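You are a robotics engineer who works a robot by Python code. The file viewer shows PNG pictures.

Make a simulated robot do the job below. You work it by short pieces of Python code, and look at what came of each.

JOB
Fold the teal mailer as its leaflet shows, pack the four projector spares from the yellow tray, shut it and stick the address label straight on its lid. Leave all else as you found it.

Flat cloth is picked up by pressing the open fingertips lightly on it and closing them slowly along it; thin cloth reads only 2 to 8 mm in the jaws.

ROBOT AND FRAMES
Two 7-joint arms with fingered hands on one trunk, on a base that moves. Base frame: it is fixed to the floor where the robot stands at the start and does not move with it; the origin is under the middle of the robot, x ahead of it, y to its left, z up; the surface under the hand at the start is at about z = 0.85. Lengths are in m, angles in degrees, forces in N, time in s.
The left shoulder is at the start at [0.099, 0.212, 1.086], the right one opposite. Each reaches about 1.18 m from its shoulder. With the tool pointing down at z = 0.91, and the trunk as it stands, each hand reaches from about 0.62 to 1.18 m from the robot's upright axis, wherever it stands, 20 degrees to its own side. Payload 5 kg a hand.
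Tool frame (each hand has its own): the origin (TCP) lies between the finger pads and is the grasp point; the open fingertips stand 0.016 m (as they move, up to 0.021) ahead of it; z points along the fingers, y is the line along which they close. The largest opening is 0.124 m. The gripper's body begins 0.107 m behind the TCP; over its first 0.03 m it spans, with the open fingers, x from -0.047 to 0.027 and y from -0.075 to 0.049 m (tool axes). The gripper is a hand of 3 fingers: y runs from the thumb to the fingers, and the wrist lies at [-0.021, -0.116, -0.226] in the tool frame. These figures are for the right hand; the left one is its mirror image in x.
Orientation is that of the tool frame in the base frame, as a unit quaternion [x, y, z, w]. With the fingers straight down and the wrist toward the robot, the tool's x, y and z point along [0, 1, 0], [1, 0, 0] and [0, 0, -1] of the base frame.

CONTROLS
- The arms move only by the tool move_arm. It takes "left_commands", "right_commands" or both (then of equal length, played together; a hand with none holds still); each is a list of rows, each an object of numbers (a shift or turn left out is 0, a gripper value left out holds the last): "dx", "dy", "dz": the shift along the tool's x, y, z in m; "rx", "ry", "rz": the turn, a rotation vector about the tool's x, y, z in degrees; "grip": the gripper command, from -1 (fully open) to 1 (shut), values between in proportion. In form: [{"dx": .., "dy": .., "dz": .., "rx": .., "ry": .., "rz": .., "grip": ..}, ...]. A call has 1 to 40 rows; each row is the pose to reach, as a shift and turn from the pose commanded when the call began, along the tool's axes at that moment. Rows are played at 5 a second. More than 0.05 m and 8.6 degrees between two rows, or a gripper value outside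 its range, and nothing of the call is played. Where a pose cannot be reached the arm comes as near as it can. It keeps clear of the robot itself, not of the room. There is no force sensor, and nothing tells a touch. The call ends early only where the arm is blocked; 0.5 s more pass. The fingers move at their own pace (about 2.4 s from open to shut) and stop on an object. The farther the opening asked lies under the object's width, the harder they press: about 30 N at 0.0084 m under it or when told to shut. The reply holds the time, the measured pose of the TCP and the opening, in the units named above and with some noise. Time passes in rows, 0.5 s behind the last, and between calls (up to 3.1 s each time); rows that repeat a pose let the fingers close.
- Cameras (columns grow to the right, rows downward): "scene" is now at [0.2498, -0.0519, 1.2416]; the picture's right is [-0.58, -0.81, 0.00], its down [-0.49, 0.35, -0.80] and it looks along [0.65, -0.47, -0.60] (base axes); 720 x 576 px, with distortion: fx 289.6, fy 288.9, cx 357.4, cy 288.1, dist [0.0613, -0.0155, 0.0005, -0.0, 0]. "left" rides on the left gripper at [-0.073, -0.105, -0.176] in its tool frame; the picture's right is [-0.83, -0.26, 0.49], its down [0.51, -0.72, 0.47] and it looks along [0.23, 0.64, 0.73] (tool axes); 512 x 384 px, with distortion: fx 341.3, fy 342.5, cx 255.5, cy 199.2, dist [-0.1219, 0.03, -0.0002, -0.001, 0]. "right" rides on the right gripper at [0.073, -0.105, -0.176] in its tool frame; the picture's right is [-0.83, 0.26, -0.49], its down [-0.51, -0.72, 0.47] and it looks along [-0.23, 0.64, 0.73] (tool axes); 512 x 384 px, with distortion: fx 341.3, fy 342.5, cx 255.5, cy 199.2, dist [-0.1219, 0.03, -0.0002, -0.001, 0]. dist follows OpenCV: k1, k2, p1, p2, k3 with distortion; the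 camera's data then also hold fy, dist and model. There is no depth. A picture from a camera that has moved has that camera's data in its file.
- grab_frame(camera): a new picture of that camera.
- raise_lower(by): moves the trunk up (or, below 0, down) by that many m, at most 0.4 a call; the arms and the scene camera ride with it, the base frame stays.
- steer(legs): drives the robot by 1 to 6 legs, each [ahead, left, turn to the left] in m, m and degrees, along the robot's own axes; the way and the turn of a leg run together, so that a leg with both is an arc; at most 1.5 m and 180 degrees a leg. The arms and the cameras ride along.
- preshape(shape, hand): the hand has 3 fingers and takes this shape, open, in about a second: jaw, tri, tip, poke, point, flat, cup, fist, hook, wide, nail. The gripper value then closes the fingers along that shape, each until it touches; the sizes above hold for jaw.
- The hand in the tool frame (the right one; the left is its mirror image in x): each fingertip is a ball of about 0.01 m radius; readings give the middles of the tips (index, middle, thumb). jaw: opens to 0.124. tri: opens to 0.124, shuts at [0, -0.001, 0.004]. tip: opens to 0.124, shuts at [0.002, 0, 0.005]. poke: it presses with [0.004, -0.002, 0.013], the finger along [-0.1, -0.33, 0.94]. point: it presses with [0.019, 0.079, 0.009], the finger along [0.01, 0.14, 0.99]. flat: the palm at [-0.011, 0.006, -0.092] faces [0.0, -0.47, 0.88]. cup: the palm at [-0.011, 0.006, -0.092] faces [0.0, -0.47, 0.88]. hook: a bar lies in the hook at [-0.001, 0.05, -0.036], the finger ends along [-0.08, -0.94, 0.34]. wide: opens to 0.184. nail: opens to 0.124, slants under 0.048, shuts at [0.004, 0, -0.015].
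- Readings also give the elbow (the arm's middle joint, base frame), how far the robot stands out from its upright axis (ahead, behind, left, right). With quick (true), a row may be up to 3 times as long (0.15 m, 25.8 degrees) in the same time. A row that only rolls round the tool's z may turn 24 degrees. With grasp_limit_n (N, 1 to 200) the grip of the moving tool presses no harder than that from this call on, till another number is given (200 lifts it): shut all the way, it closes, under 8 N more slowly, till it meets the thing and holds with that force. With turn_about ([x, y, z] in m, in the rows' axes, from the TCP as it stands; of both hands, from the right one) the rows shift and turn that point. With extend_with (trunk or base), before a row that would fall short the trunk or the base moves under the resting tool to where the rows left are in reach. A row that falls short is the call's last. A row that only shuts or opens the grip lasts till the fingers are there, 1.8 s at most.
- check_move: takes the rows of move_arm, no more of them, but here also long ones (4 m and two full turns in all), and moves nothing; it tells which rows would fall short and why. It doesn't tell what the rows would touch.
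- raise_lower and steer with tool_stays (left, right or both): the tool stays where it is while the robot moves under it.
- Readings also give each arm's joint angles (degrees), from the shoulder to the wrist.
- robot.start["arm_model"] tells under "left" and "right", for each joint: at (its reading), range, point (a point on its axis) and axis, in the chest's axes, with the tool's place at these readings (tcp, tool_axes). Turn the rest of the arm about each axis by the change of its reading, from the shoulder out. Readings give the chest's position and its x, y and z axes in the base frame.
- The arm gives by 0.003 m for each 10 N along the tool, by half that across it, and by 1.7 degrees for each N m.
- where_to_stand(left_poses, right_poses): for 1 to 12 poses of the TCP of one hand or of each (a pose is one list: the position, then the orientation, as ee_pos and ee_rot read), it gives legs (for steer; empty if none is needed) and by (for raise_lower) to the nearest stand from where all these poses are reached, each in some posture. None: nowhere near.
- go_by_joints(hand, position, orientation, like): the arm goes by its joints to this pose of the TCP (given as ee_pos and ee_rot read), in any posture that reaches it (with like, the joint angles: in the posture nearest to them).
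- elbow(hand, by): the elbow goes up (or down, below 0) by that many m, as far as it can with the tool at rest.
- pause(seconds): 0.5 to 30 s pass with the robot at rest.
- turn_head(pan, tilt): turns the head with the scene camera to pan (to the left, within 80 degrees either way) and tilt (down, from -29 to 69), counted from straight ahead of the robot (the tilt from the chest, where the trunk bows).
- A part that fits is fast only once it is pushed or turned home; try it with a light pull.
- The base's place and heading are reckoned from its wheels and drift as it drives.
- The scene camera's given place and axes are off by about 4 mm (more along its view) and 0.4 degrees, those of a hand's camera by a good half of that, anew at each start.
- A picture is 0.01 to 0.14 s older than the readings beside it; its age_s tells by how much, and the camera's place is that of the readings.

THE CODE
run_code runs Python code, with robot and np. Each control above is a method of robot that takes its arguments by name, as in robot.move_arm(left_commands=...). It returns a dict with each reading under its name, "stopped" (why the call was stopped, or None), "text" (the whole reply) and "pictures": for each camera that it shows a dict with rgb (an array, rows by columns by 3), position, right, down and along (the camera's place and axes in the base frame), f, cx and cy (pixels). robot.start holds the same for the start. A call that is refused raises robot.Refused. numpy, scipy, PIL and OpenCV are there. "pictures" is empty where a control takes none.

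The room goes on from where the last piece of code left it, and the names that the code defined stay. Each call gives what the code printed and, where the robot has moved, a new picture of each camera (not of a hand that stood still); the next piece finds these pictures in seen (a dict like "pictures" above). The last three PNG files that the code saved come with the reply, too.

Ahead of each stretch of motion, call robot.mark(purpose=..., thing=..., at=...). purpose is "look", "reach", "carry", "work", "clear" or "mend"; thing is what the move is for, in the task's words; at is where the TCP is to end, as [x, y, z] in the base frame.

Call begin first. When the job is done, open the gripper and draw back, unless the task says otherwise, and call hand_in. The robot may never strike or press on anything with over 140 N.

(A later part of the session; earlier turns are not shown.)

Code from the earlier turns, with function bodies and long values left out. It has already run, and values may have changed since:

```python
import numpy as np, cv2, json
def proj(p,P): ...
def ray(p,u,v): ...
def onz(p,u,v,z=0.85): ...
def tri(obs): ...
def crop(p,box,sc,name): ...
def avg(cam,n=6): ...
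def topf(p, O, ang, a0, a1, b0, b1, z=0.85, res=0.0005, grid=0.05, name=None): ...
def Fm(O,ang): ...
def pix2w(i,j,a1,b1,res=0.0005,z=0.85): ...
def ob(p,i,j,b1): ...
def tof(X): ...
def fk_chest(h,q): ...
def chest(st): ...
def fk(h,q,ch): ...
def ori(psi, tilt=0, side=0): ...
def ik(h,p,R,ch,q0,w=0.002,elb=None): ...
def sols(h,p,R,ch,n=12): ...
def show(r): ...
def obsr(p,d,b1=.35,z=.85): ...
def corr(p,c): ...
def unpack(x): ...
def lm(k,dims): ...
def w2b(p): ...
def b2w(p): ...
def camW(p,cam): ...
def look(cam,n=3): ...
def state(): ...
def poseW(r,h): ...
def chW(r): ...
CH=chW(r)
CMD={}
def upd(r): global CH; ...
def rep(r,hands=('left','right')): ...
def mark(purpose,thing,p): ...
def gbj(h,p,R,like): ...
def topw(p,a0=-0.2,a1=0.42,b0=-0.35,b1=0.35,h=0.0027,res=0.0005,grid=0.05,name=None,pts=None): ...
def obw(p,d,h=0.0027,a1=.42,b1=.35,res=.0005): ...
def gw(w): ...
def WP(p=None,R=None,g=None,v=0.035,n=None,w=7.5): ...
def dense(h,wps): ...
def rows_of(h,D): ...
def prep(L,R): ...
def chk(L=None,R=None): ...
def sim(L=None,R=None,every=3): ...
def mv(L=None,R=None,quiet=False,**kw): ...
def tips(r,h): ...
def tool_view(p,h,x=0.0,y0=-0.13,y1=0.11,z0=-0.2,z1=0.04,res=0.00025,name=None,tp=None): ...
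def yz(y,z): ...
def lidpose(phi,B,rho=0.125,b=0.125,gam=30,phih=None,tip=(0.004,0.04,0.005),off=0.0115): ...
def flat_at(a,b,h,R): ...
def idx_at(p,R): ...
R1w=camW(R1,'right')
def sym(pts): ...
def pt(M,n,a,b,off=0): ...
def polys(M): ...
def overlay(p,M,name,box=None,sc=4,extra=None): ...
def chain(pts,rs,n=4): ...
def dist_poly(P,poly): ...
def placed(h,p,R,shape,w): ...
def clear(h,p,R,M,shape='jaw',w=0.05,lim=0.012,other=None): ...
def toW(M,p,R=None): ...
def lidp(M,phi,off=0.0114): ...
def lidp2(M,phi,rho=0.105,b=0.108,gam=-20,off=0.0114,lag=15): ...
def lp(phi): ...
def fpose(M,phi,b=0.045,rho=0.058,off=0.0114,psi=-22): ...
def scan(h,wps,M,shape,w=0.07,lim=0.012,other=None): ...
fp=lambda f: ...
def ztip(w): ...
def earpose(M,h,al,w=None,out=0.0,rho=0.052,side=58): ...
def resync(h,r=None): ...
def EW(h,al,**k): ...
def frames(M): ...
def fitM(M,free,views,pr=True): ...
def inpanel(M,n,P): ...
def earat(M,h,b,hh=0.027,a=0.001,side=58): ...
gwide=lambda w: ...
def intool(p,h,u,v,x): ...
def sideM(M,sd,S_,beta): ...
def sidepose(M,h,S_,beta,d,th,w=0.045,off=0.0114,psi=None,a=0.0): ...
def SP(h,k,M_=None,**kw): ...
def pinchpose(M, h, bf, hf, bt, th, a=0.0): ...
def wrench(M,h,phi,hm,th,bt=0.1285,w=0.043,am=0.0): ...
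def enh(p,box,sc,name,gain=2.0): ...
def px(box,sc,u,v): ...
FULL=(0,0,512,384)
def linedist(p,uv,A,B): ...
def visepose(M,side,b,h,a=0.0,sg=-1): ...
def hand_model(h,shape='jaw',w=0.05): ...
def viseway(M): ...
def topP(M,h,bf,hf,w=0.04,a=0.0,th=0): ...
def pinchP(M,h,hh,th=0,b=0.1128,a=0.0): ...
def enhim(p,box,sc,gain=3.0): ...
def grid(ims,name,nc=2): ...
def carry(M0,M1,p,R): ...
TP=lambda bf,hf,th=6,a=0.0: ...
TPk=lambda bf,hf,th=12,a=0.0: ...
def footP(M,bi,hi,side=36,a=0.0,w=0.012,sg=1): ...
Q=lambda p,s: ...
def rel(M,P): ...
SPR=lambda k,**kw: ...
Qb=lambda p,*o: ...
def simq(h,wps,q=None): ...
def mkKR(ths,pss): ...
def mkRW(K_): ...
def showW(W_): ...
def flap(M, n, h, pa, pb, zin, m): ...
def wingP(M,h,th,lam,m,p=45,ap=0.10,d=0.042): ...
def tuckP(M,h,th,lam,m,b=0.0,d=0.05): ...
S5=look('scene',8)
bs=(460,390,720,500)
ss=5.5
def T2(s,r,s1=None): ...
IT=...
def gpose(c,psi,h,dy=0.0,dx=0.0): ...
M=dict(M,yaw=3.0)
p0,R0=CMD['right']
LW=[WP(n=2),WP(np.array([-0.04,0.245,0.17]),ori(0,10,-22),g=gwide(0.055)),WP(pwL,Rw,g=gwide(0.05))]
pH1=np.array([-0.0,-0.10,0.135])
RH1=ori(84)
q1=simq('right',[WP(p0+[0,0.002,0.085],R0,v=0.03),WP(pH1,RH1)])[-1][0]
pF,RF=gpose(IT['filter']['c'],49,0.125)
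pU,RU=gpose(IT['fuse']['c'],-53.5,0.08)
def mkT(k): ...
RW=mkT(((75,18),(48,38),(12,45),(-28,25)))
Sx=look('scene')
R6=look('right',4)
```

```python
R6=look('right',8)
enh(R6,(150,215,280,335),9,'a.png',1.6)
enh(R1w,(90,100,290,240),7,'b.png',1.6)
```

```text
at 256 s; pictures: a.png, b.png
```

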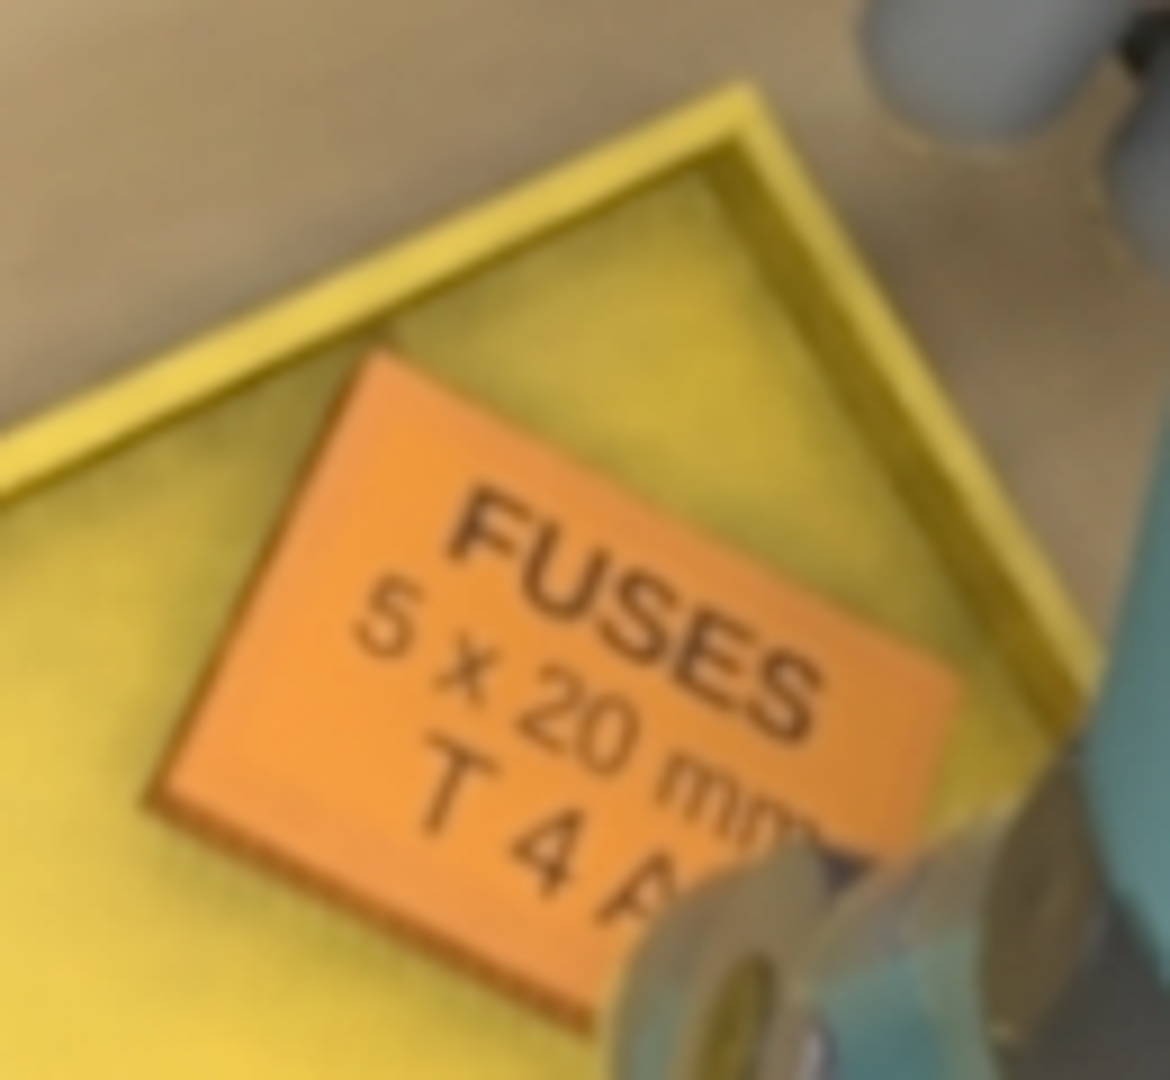

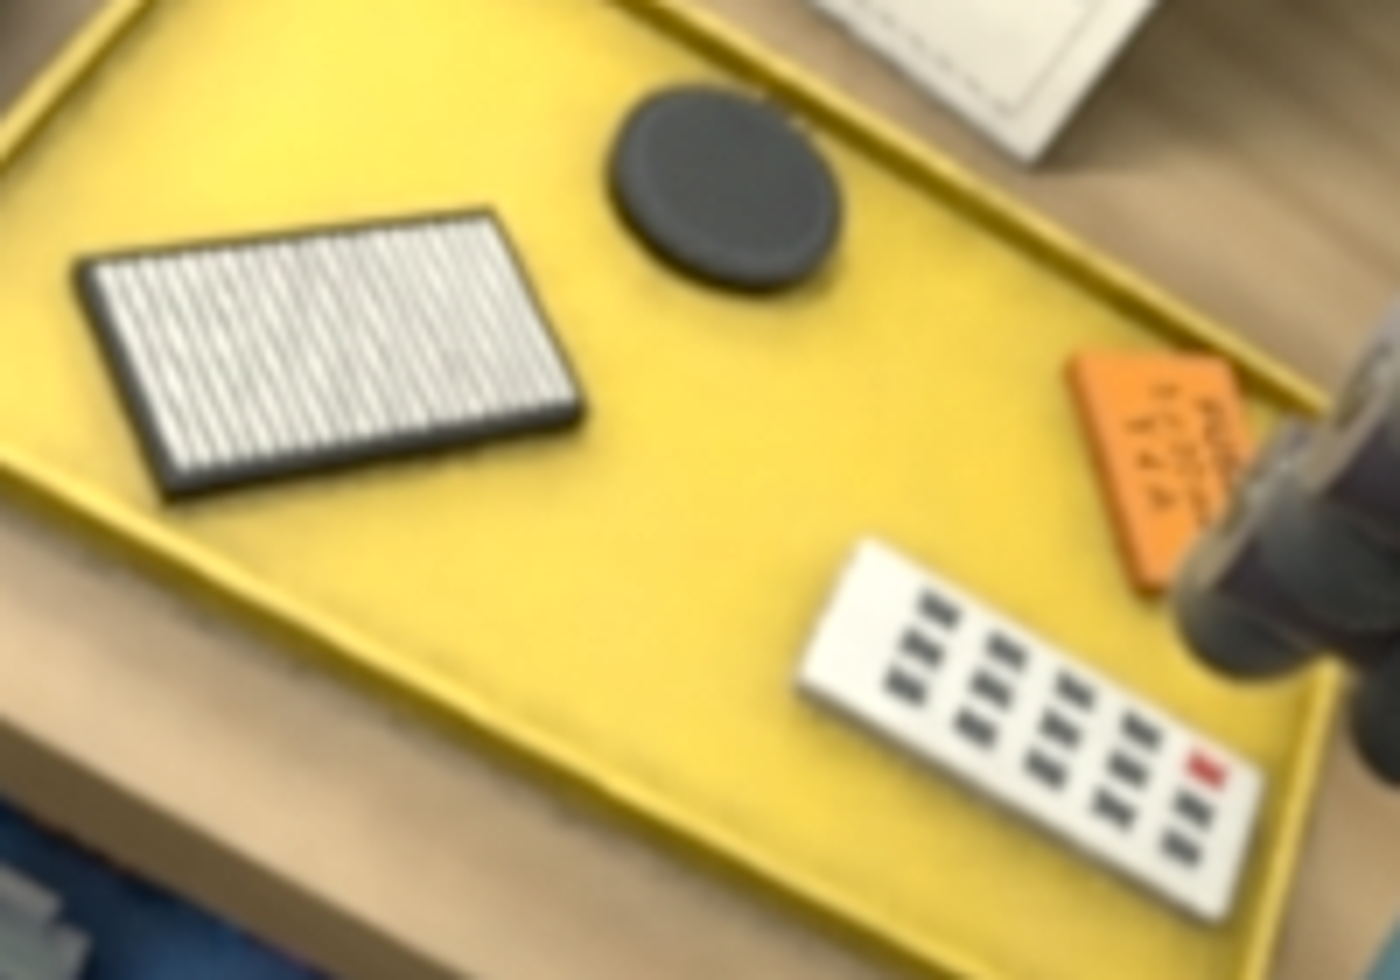

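```python
ba=(150,215,280,335);bb=(90,100,290,240)
def vlen(p,top,bot):
    d=ray(p,*bot);o=p['position'];t=((top-o)[:2]@d[:2])/(d[:2]@d[:2]);return top[2]-(o+t*d)[2]
Xf,res=tri([(R6,*px(ba,9,165,788)),(R1w,*px(bb,7,1077,350)),(S5,*px(bs,ss,833,147))]);print('fuse corner',Xf.round(4),res)
Xg,res=tri([(R6,*px(ba,9,378,345)),(R1w,*px(bb,7,1228,354)),(S5,*px(bs,ss,866,108))]);print('fuse corner',Xg.round(4),res)
t0=onz(R6,*px(ba,9,165,788),Xf[2]);print('fuse t',vlen(R6,t0,px(ba,9,138,806)))
Xt,res=tri([(R6,*px(ba,9,744,82)),(S5,*px(bs,ss,955,92))]);print('tray corner',Xt.round(4),res)
t1=onz(R6,*px(ba,9,738,135),Xt[2]);print('rim depth',vlen(R6,t1,px(ba,9,700,170)),t1)
for nm,top,bot in [('fuse',(1077,350),(1064,372)),('filter',(586,398),(580,426)),('filter2',(176,480),(168,502)),('remote',(800,672),(797,692)),('remote2',(1222,915),(1212,935))]:
    t0=onz(R1w,*px(bb,7,*top),0.011);print(nm,round(vlen(R1w,t0,px(bb,7,*bot)),4))
```

```text
fuse corner [ 0.0629 -0.6977  0.012 ] [[0.6, 0.2], [0.0, 0.0], [-0.3, -0.1]]
fuse corner [ 0.0881 -0.7326  0.0132] [[0.0, 0.6], [-0.1, 0.7], [-0.5, -0.7]]
fuse t 0.007087618055662076
tray corner [ 0.0973 -0.7821  0.013 ] [[-0.1, -0.0], [-0.0, -0.0]]
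rim depth 0.008646530561046167 [ 0.0927 -0.7782  0.013 ]
fuse 0.0082
filter 0.0088
filter2 0.0076
remote 0.0058
remote2 0.0066
at 256 s; pictures: none, as the robot has not moved
```

```python
IT['fuse'].update(c=[0.0499,-0.7337],psi=-54.5,w=0.045)
pG,RG=gpose(IT['fuse']['c'],-54.5,0.0192,dy=-0.003,dx=0.002)
mark('reach',"fuse box",pG)
r=mv(None,[WP(pG+[0,0,0.02],RG,g=gwide(0.054),v=0.025),WP(pG+[0,0,0.005],n=1),WP(pG,n=2),WP(g=1.0,n=1),WP(n=2)],grasp_limit_n=12)
print(tips(r,'right').round(4))
if 0.036<r['right_width']<0.052:
    mark('carry',"fuse box",pG+[0,0,0.04])
    r=mv(None,[WP(pG+[0,0,0.016],v=0.008),WP(pG+[-0.004,0.004,0.045],v=0.015)])
    print(tips(r,'right').round(4))
Rx=look('right');enh(Rx,(130,130,370,384),4,'r.png',1.6)
```

```text
t 257.9 stopped None
  left [0.0781 0.2142 0.2191] err mm [ 0.4  1.8 -2.1] deg [0.  0.1 0. ] w 0.0505 q [59, 42, -10, 107, 52, -62, 53] elb [-0.46  0.46  0.1 ]
  right [ 0.0508 -0.7281  0.0205] err mm [-0.6  0.9  1.3] deg [ 0.3 -0.1  0.1] w 0.039 q [124, 64, -117, 78, 58, -59, 83] elb [-0.45 -0.69  0.4 ]
[[ 0.0742 -0.7473  0.0154]
 [ 0.0536 -0.7606  0.0153]
 [ 0.0311 -0.7016  0.0162]]
t 259.8 stopped None
  left [0.0786 0.2138 0.219 ] err mm [ 1.   1.5 -2.2] deg [0.  0.1 0. ] w 0.0505 q [59, 42, -10, 107, 52, -62, 53] elb [-0.46  0.46  0.1 ]
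  right [ 0.0467 -0.7239  0.0646] err mm [-0.7  1.1  0.4] deg [ 0.1 -0.1  0. ] w 0.0272 q [127, 66, -115, 81, 58, -64, 81] elb [-0.46 -0.7   0.41]
[[ 0.0672 -0.7376  0.0599]
 [ 0.0475 -0.7519  0.0596]
 [ 0.0324 -0.7035  0.0621]]
at 260 s; pictures: scene, right, r.png
```

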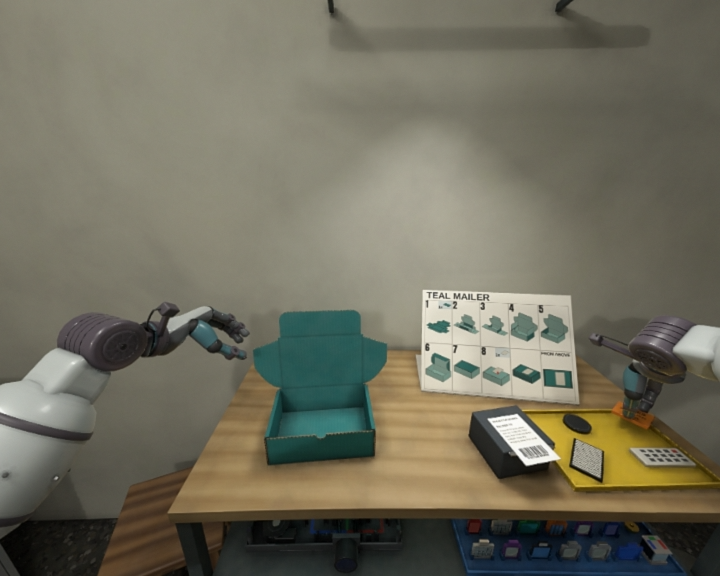

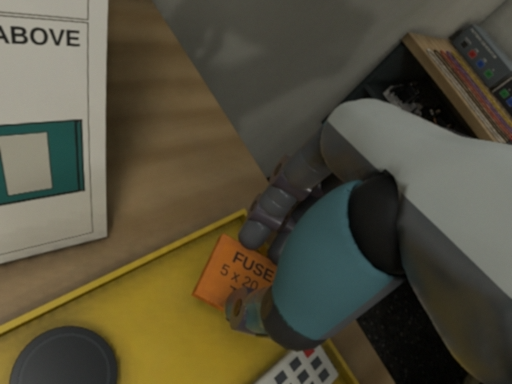

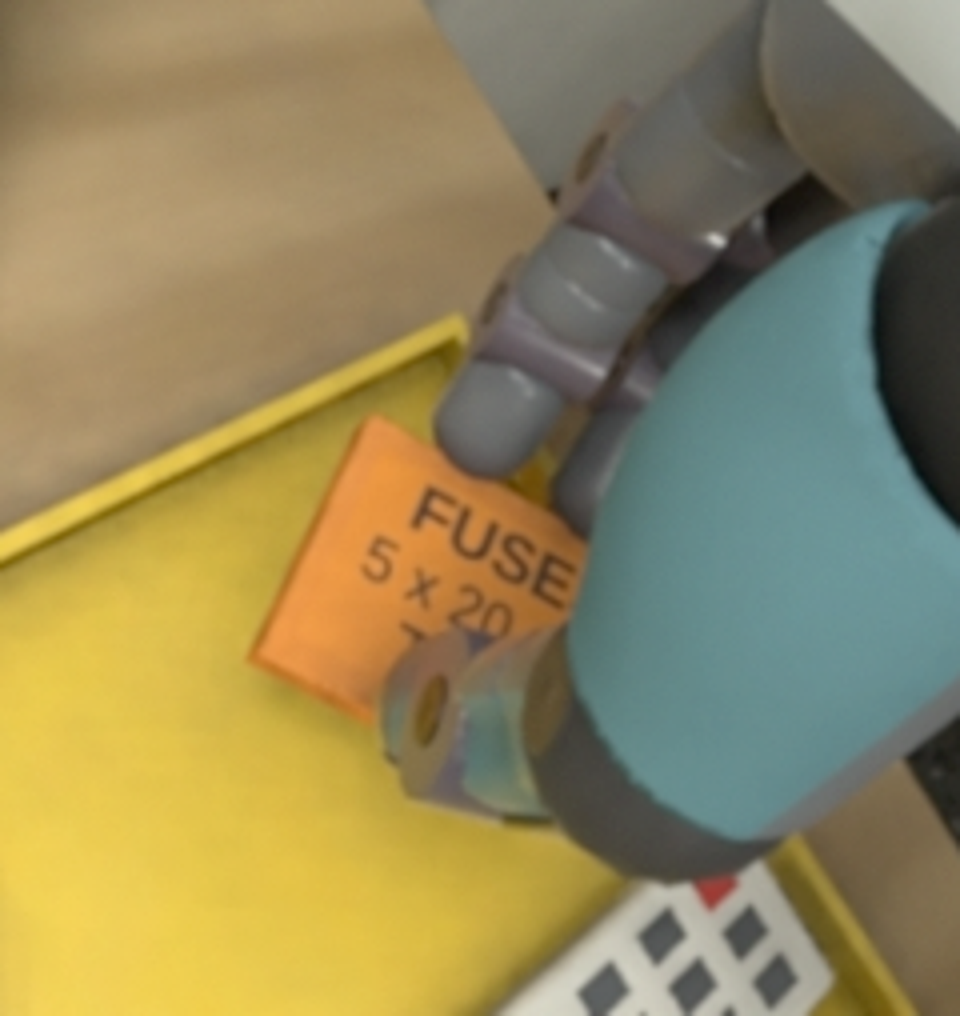

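```python
Sx=look('scene',8);Rx=look('right',6)
enh(Sx,(595,375,675,445),14,'s.png',1.5);enh(Rx,(170,190,310,350),7,'r.png',1.6)
print(r['text'])
```

```text
t: 259.8
left_ee_pos: [0.8748, -0.009, 1.069]
left_ee_rot: [0.682, 0.615, -0.222, 0.326]
left_width: 0.0505
left_shape: wide
left_fingertips: [[-0.0085, 0.0345, 0.0054], [0.0157, 0.0343, 0.0046], [0.0007, -0.0356, 0.0042]]
left_joint angles: [59.1, 42.3, -10.4, 107.3, 52.3, -61.9, 53.4]
left_elbow: [0.4486, 0.4024, 0.95]
right_ee_pos: [0.5401, -0.8855, 0.9146]
right_ee_rot: [0.99, 0.144, 0.001, 0.0]
right_width: 0.0272
right_shape: wide
right_fingertips: [[0.0087, 0.0231, 0.0047], [-0.0156, 0.0233, 0.005], [0.0002, -0.0249, 0.0025]]
right_joint angles: [126.6, 66.5, -115.0, 81.1, 58.2, -63.7, 81.3]
right_elbow: [0.0678, -0.6983, 1.2604]
right joints allow a turn about the tool's z of: [100.0, -130.0]
trunk travel left (down, up): [-0.43, 0.134]
robot x, y, heading: [0.0012, -0.0025, -19.1]
stands out: [0.892, 0.26, 0.621, 0.733]
chest position: [0.0525, -0.0178, 1.2461]
chest axes: [[0.838, -0.293, -0.4604], [0.33, 0.944, 0.0], [0.4346, -0.1519, 0.8877]]
head pan, tilt: [0.0, 20.1]
at 260 s; pictures: s.png, r.png
```

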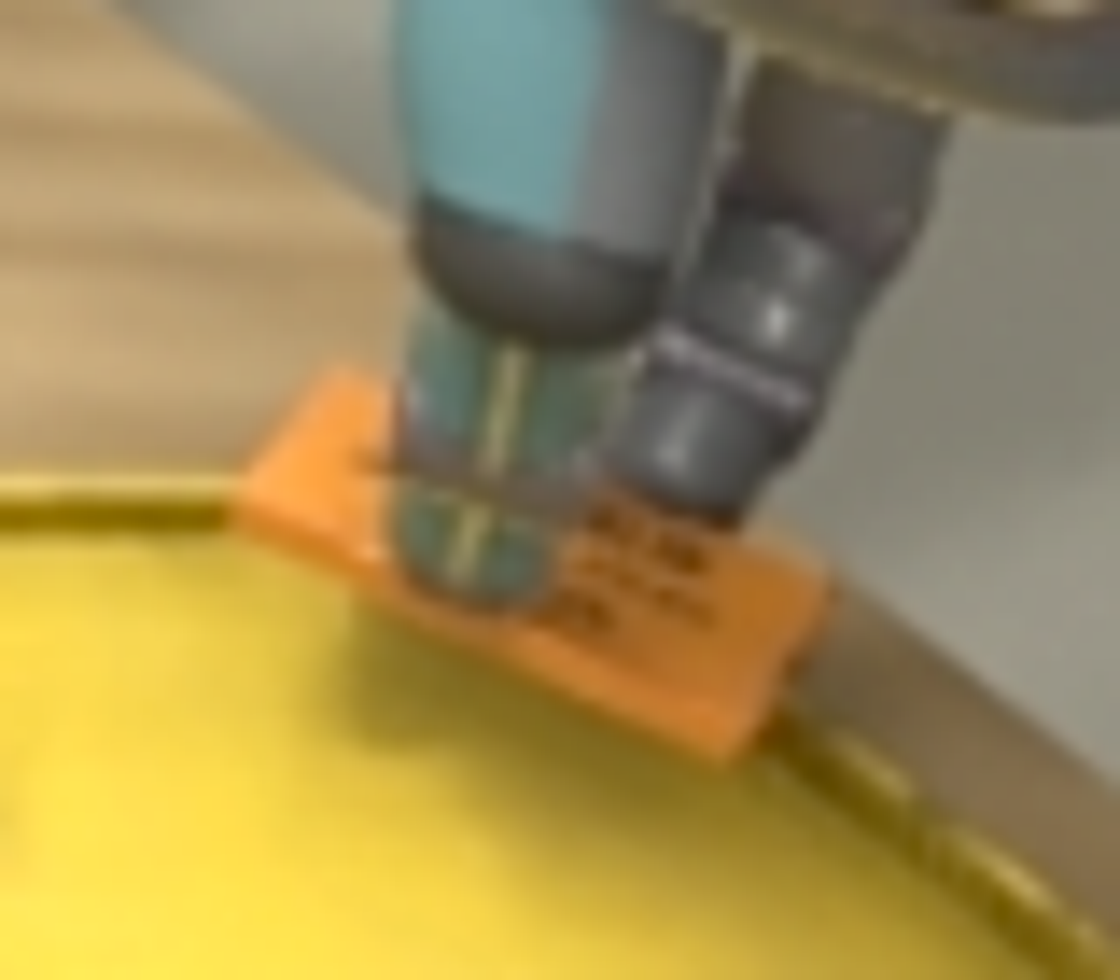

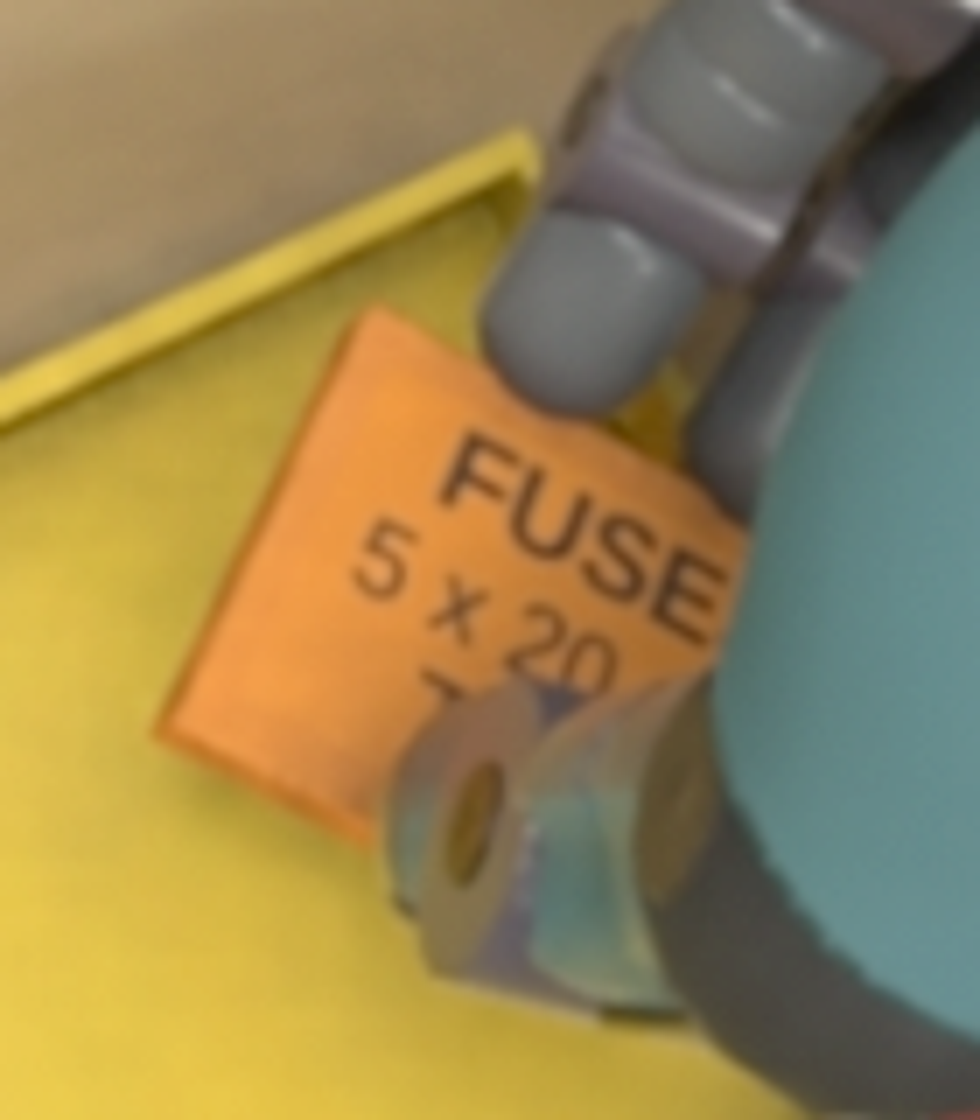

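```python
b_s=(595,375,675,445);b_r=(170,190,310,350)
pT,RT=poseW(r,'right')
for s_,r_ in [((240,497),(172,730)),((345,368),(375,305))]:
    X_,res=tri([(Sx,*px(b_s,14,*s_)),(Rx,*px(b_r,7,*r_))]);print(X_.round(4),res,'tool',((X_-pT)@RT).round(4))
for s_ in [(725,715),(832,570)]: print(onz(Sx,*px(b_s,14,*s_),0.049).round(4))
import time
a1=look('right',1);time.sleep(1.0);a2=look('right',1)
print(np.abs(a1['rgb'].astype(int)-Rx['rgb'])[230:310,190:280].mean(),np.abs(a2['rgb'].astype(int)-a1['rgb'])[230:310,190:280].mean())
```

```text
[ 0.053  -0.6869  0.0465] [[0.0, 0.0], [0.0, 0.0]] tool [ 0.0265 -0.0265  0.0182]
[ 0.0777 -0.7234  0.053 ] [[-0.1, 0.0], [0.3, 0.0]] tool [0.0255 0.0176 0.0116]
[ 0.0037 -0.722   0.049 ]
[ 0.0355 -0.769   0.049 ]
2.41125 1.2116203703703703
at 260 s; pictures: none, as the robot has not moved
```

```python
pc,Rc=CMD['right'];pD=np.array([pc[0],pc[1],0.034])
mark('mend',"fuse box",pD)
r=mv(None,[WP(pD,Rc,n=1),WP(n=1)])
print(tips(r,'right').round(4))
Sx=look('scene',4);Rx=look('right',4)
enh(Sx,(595,375,675,445),14,'s.png',1.5);enh(Rx,(130,130,370,384),4,'r.png',1.6)
```

```text
t 261.4 stopped None
  left [0.0787 0.2139 0.2189] err mm [ 1.1  1.5 -2.3] deg [0.  0.1 0. ] w 0.0505 q [59, 42, -10, 107, 52, -62, 53] elb [-0.46  0.46  0.1 ]
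  right [ 0.0478 -0.7243  0.0334] err mm [ 0.4  0.6 -0.6] deg [ 0.2 -0.   0. ] w 0.0276 q [124, 65, -116, 80, 58, -61, 83] elb [-0.45 -0.7   0.4 ]
[[ 0.0683 -0.7381  0.0287]
 [ 0.0486 -0.7523  0.0283]
 [ 0.0335 -0.7039  0.0309]]
at 261 s; pictures: scene, right, s.png, r.png
```

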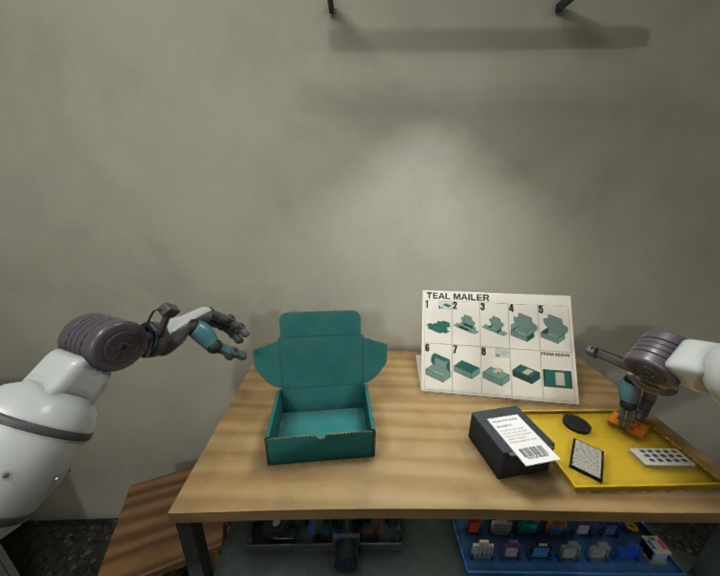

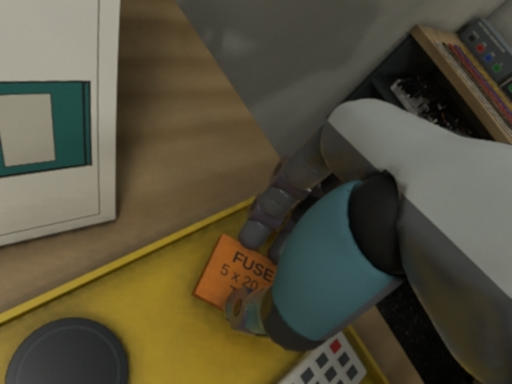

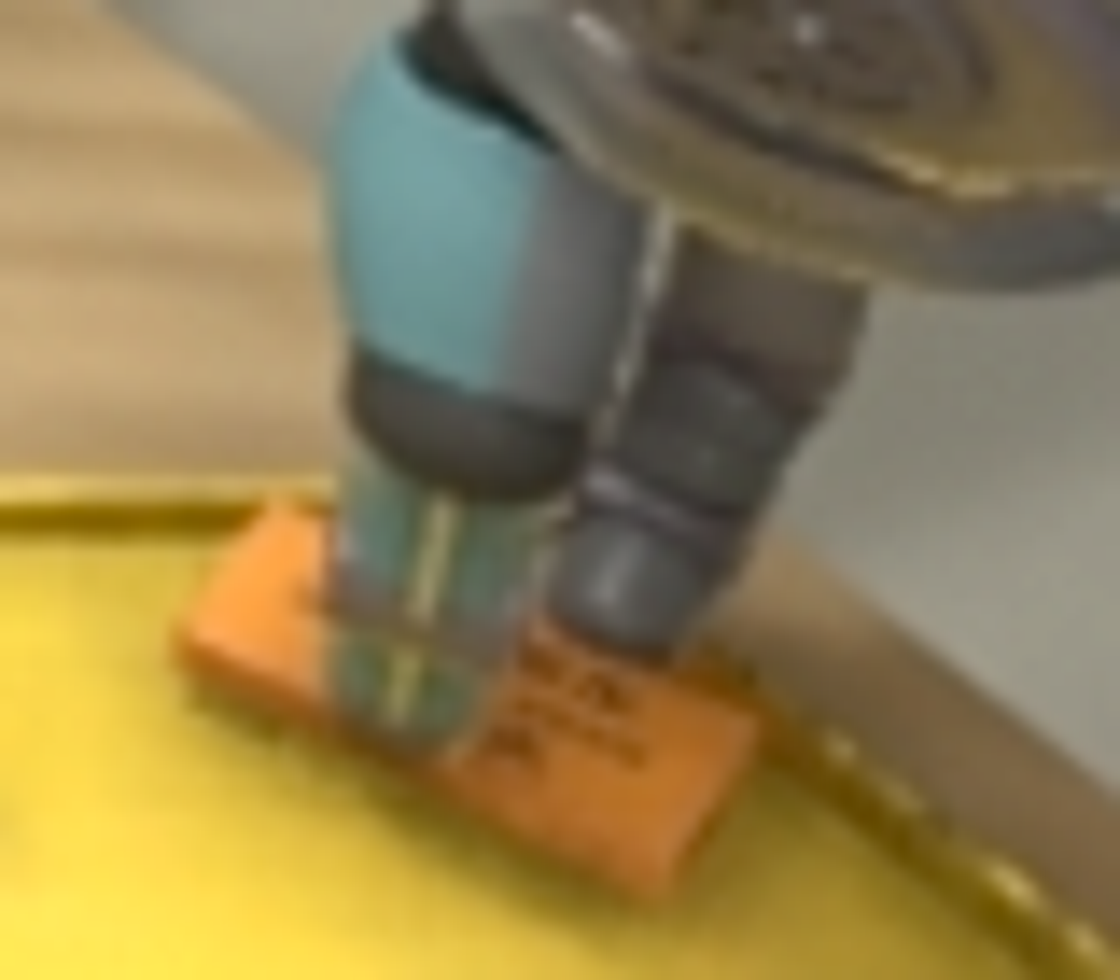

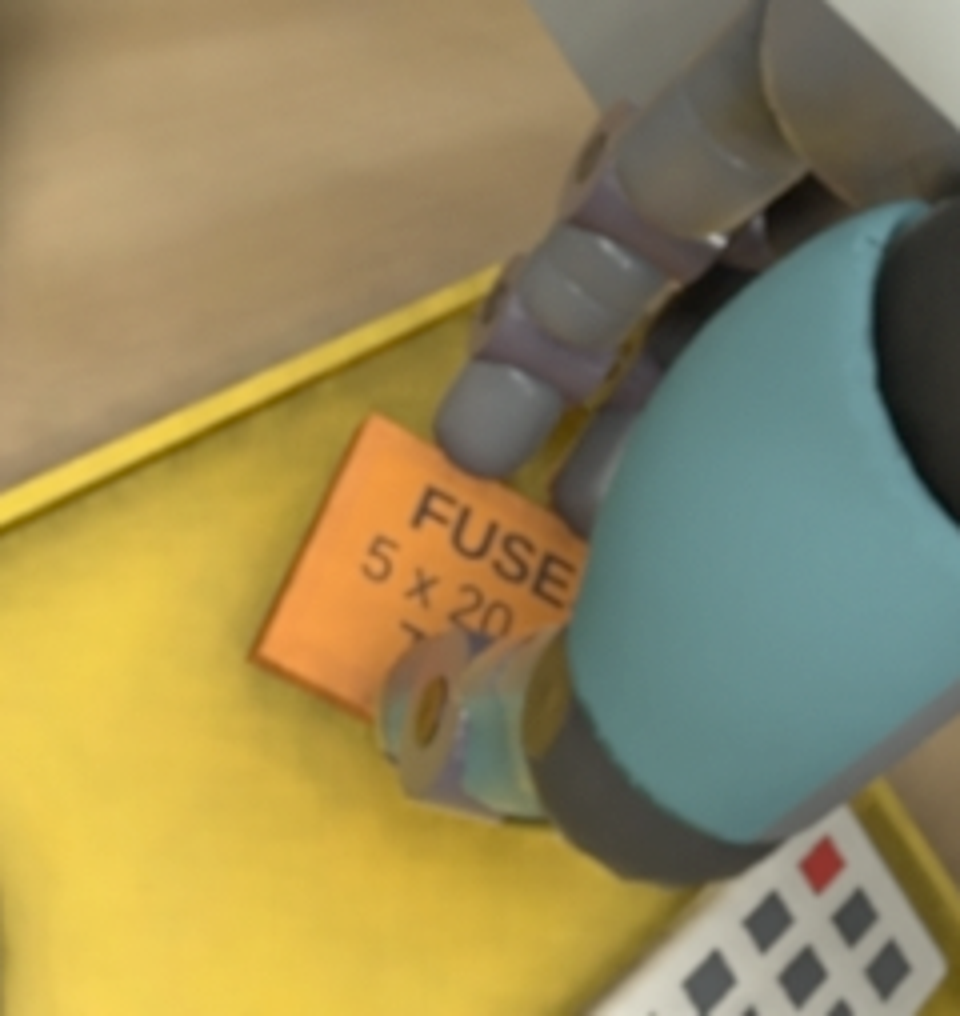

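```python
Sx=look('scene',8);Lx=look('left',4)
bS2=(240,295,400,475);enh(Sx,bS2,6.5,'s.png',1.7);bL2=(240,160,512,384);enh(Lx,bL2,4.5,'l.png',1.5)
```

```text
at 261 s; pictures: s.png, l.png
```

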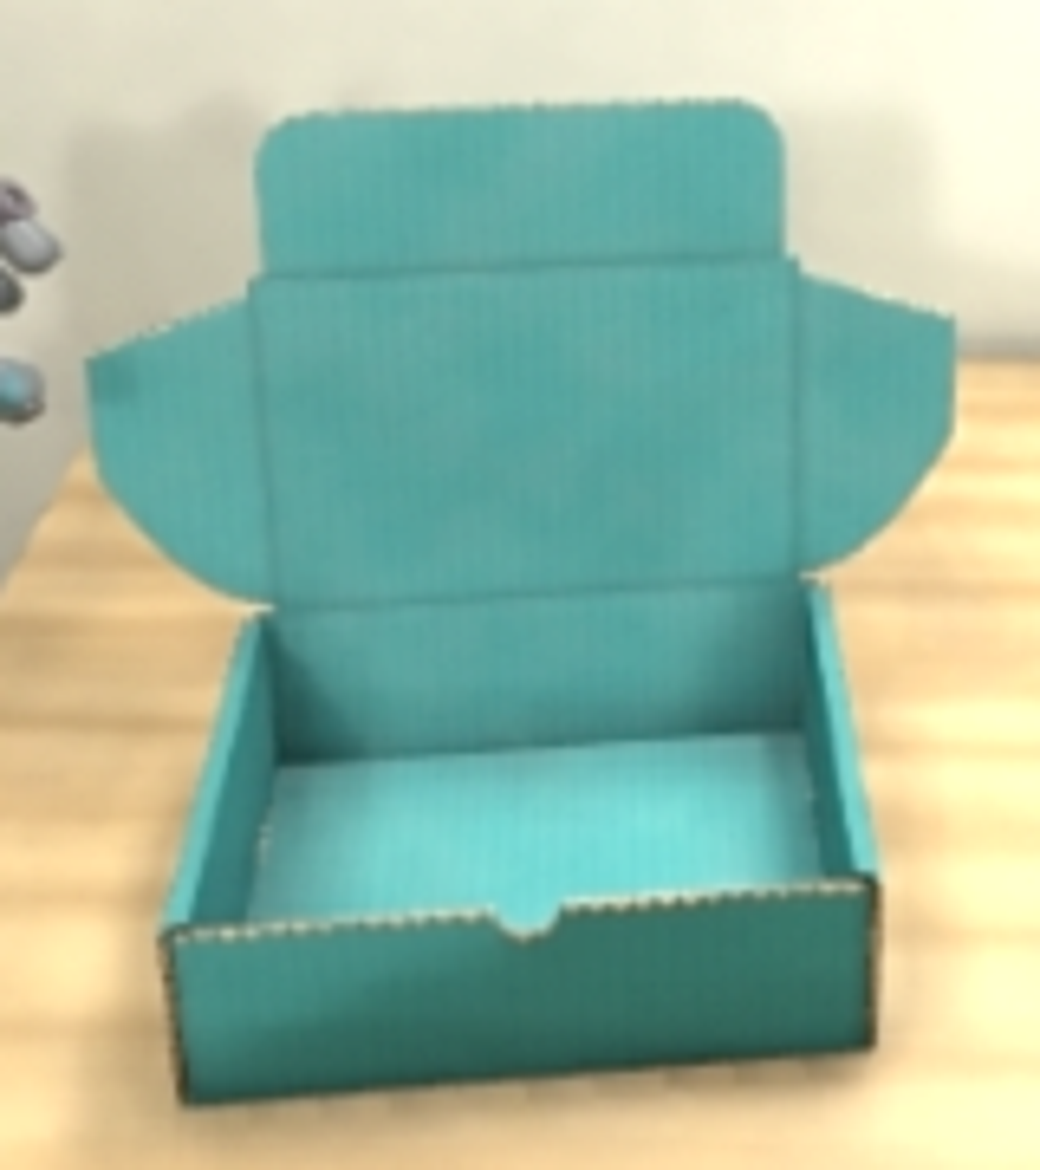

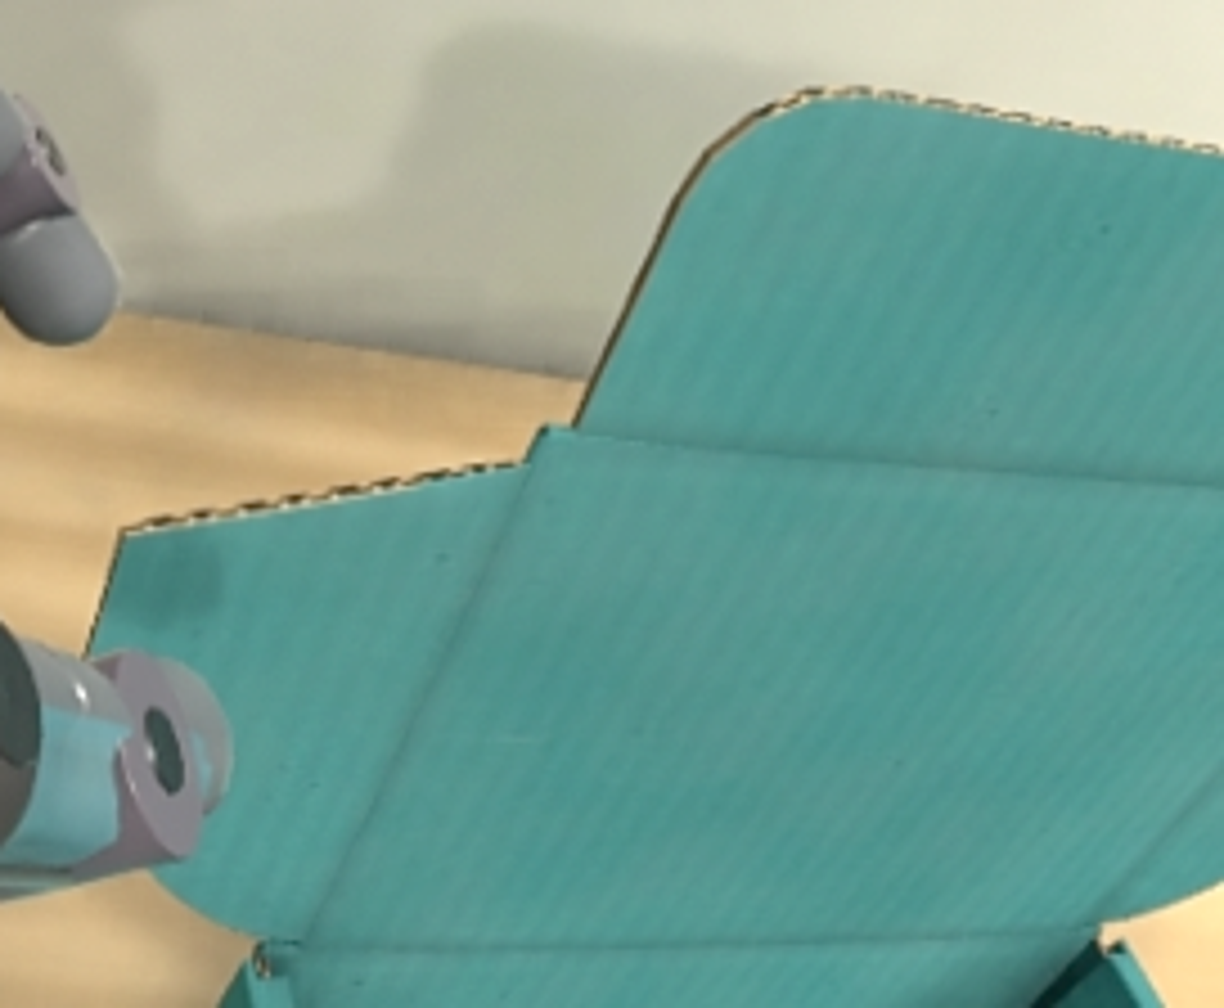

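```python
M=fitM(M,['a','b','yaw','K','lid','wL','wR','tuck','F'],[(Sx,bS2,6.5,[('SL',-0.076,0.1165,183,1102),('SR',-0.076,-0.1165,872,1047),('SL',-0.076,0.19,165,935),('SR',-0.076,-0.19,877,877),('F',-0.1465,0,527,912),
 ('wL',0.2639,0.169,88,360),('wR',0.2639,-0.169,955,318),('lid',0.292,0.1056,251,280),('lid',0.292,-0.1056,797,258),('lid',0.1485,0.1056,274,609),('lid',0.1485,-0.1056,800,578),('tuck',0.36,0,520,107)]),
 (Lx,bL2,4.5,[('wL',0.2639,0.169,122,530),('lid',0.292,0.1056,546,428),('lid',0.1485,0.1056,303,945),('lid',0.1485,-0.1056,1098,926),('tuck',0.342,0.1,707,157)])])
def placeP(b,h,a=0.0,ix=-0.002,iy=0.0):
    c,R=toW(M,[a,b,h],ori(0));return c-R@[ix,iy,0],R
pB,RB=placeP(-0.045,0.026,0.0,-0.0055,-0.003)
def carryW(pc,Rc,pB,RB,psi0):
    s1=psi0*0.75+M['yaw']*0.25;s2=psi0*0.2+M['yaw']*0.8
    return [WP(pc+[0,0,0.02],Rc,v=0.012),WP([pc[0]*0.5+0.002,pc[1]+0.03,0.105],ori(psi0*0.92),v=0.028),WP([0.004,-0.50,0.13],ori(s1),v=0.035),WP([0.004,-0.2,0.13],ori(s2),v=0.04),WP(pB*[1,1,0]+[-0.008,-0.02,0.118],RB,v=0.035),WP(pB+[-0.002,0,0.05],RB,v=0.03),WP(pB+[0,0,0.008],RB,v=0.022),WP(pB,RB,n=2)]
pc,Rc=CMD['right'];RW=carryW(pc,Rc,pB,RB,-54.5)
scan('right',RW,M,'jaw',0.05,0.008,placed('left',*CMD['left'],'jaw',0.05));chk(None,RW)
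o=simq('right',RW)
for q,e,el in o[2::4]+o[-1:]: print('   ',q.round(0),round(e*1000,1),el.round(2))
```

```text
{'a': 0.0258, 'b': 0.0214, 'yaw': 4.2, 'K': 88.8, 'lid': -3.1, 'wL': 0.1, 'SL': 90, 'F': 86.3, 'eFL': 90, 'eKL': 90, 'eFR': 90, 'eKR': 90, 'TL': 90, 'IL': 90, 'SR': 90, 'TR': 90, 'IR': 90, 'wR': 2.6, 'tuck': -0.4} res [-0.2  0.2  0.4 -0.1 -0.7 -0.6  0.3  0.2 -0.1 -0.  -1.  -1.   0.8 -0.2 -0.5 -0.3  0.5 -0.5 -0.  -0.2  0.1 -0.2  0.2 -1.1  1.4 -0.1  0.9 -0.3 -0.7
  0.3 -1.5  0.5 -0.8  1.1]
right 25 [('middle', 'lid', 6)]
right 26 [('middle', 'lid', 4)]
right 27 [('middle', 'K', 1), ('middle', 'lid', 1)]
right 28 [('middle', 'K', 1), ('middle', 'lid', 1)]
right 29 [('middle', 'K', 1), ('middle', 'lid', 2)]
30 rows: every row is in reach
right fingertips at the last pose, as now bent (base frame): [[0.78, -0.21, 0.871], [0.774, -0.234, 0.871], [0.731, -0.206, 0.873]]
    [ 128.   67. -116.   83.   58.  -64.   81.] 0.0 [-0.47 -0.7   0.41]
    [ 132.   69. -114.   96.   57.  -70.   82.] 0.0 [-0.48 -0.71  0.42]
    [ 133.   65. -113.  107.   56.  -75.   88.] 0.0 [-0.45 -0.69  0.44]
    [ 132.   56. -112.  112.   56.  -73.   88.] 0.0 [-0.39 -0.65  0.45]
    [ 130.   44. -110.  113.   56.  -69.   85.] 0.0 [-0.32 -0.58  0.46]
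    [ 128.   31. -108.  106.   57.  -67.   83.] 0.0 [-0.26 -0.49  0.45]
    [ 122.   24. -109.  100.   53.  -64.   85.] 0.0 [-0.23 -0.44  0.42]
    [ 120.   24. -110.   99.   50.  -63.   86.] 0.0 [-0.23 -0.44  0.4 ]
at 261 s; pictures: scene
```

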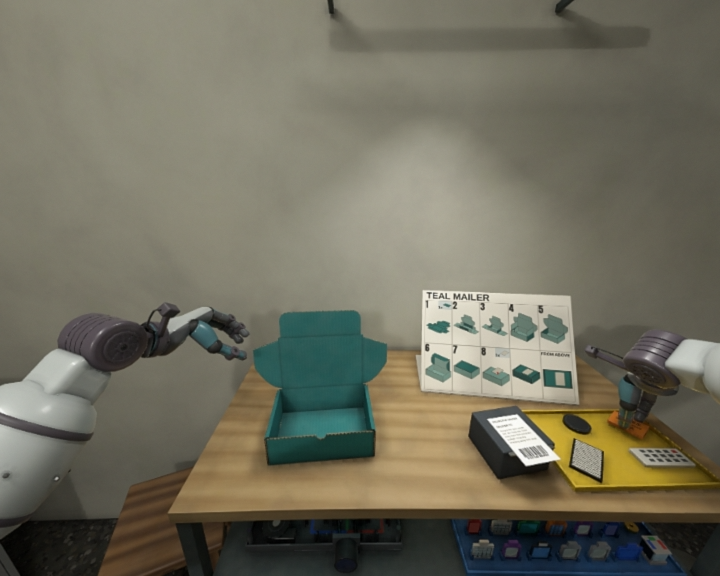

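```python
pB,RB=placeP(-0.045,0.026,-0.006,-0.0055,-0.003)
RW=carryW(pc,Rc,pB,RB,-54.5)
mark('carry',"fuse box",pB)
r=mv(None,RW)
Sx=look('scene',4);Rx=look('right',3)
enh(Sx,(240,295,440,475),5.5,'s.png',1.5);enh(Rx,FULL,2.2,'r.png',1.7)
```

```text
t 268.0 stopped None
  left [0.0785 0.2139 0.219 ] err mm [ 0.8  1.6 -2.2] deg [0.  0.1 0. ] w 0.0509 q [59, 42, -10, 107, 52, -62, 54] elb [-0.46  0.47  0.1 ]
  right [ 0.0263 -0.0192  0.0272] err mm [ 0.6 -1.   1.2] deg [-0.1 -0.1  0. ] w 0.0272 q [121, 24, -111, 100, 50, -63, 87] elb [-0.23 -0.44  0.4 ]
at 268 s; pictures: scene, right, s.png, r.png
```

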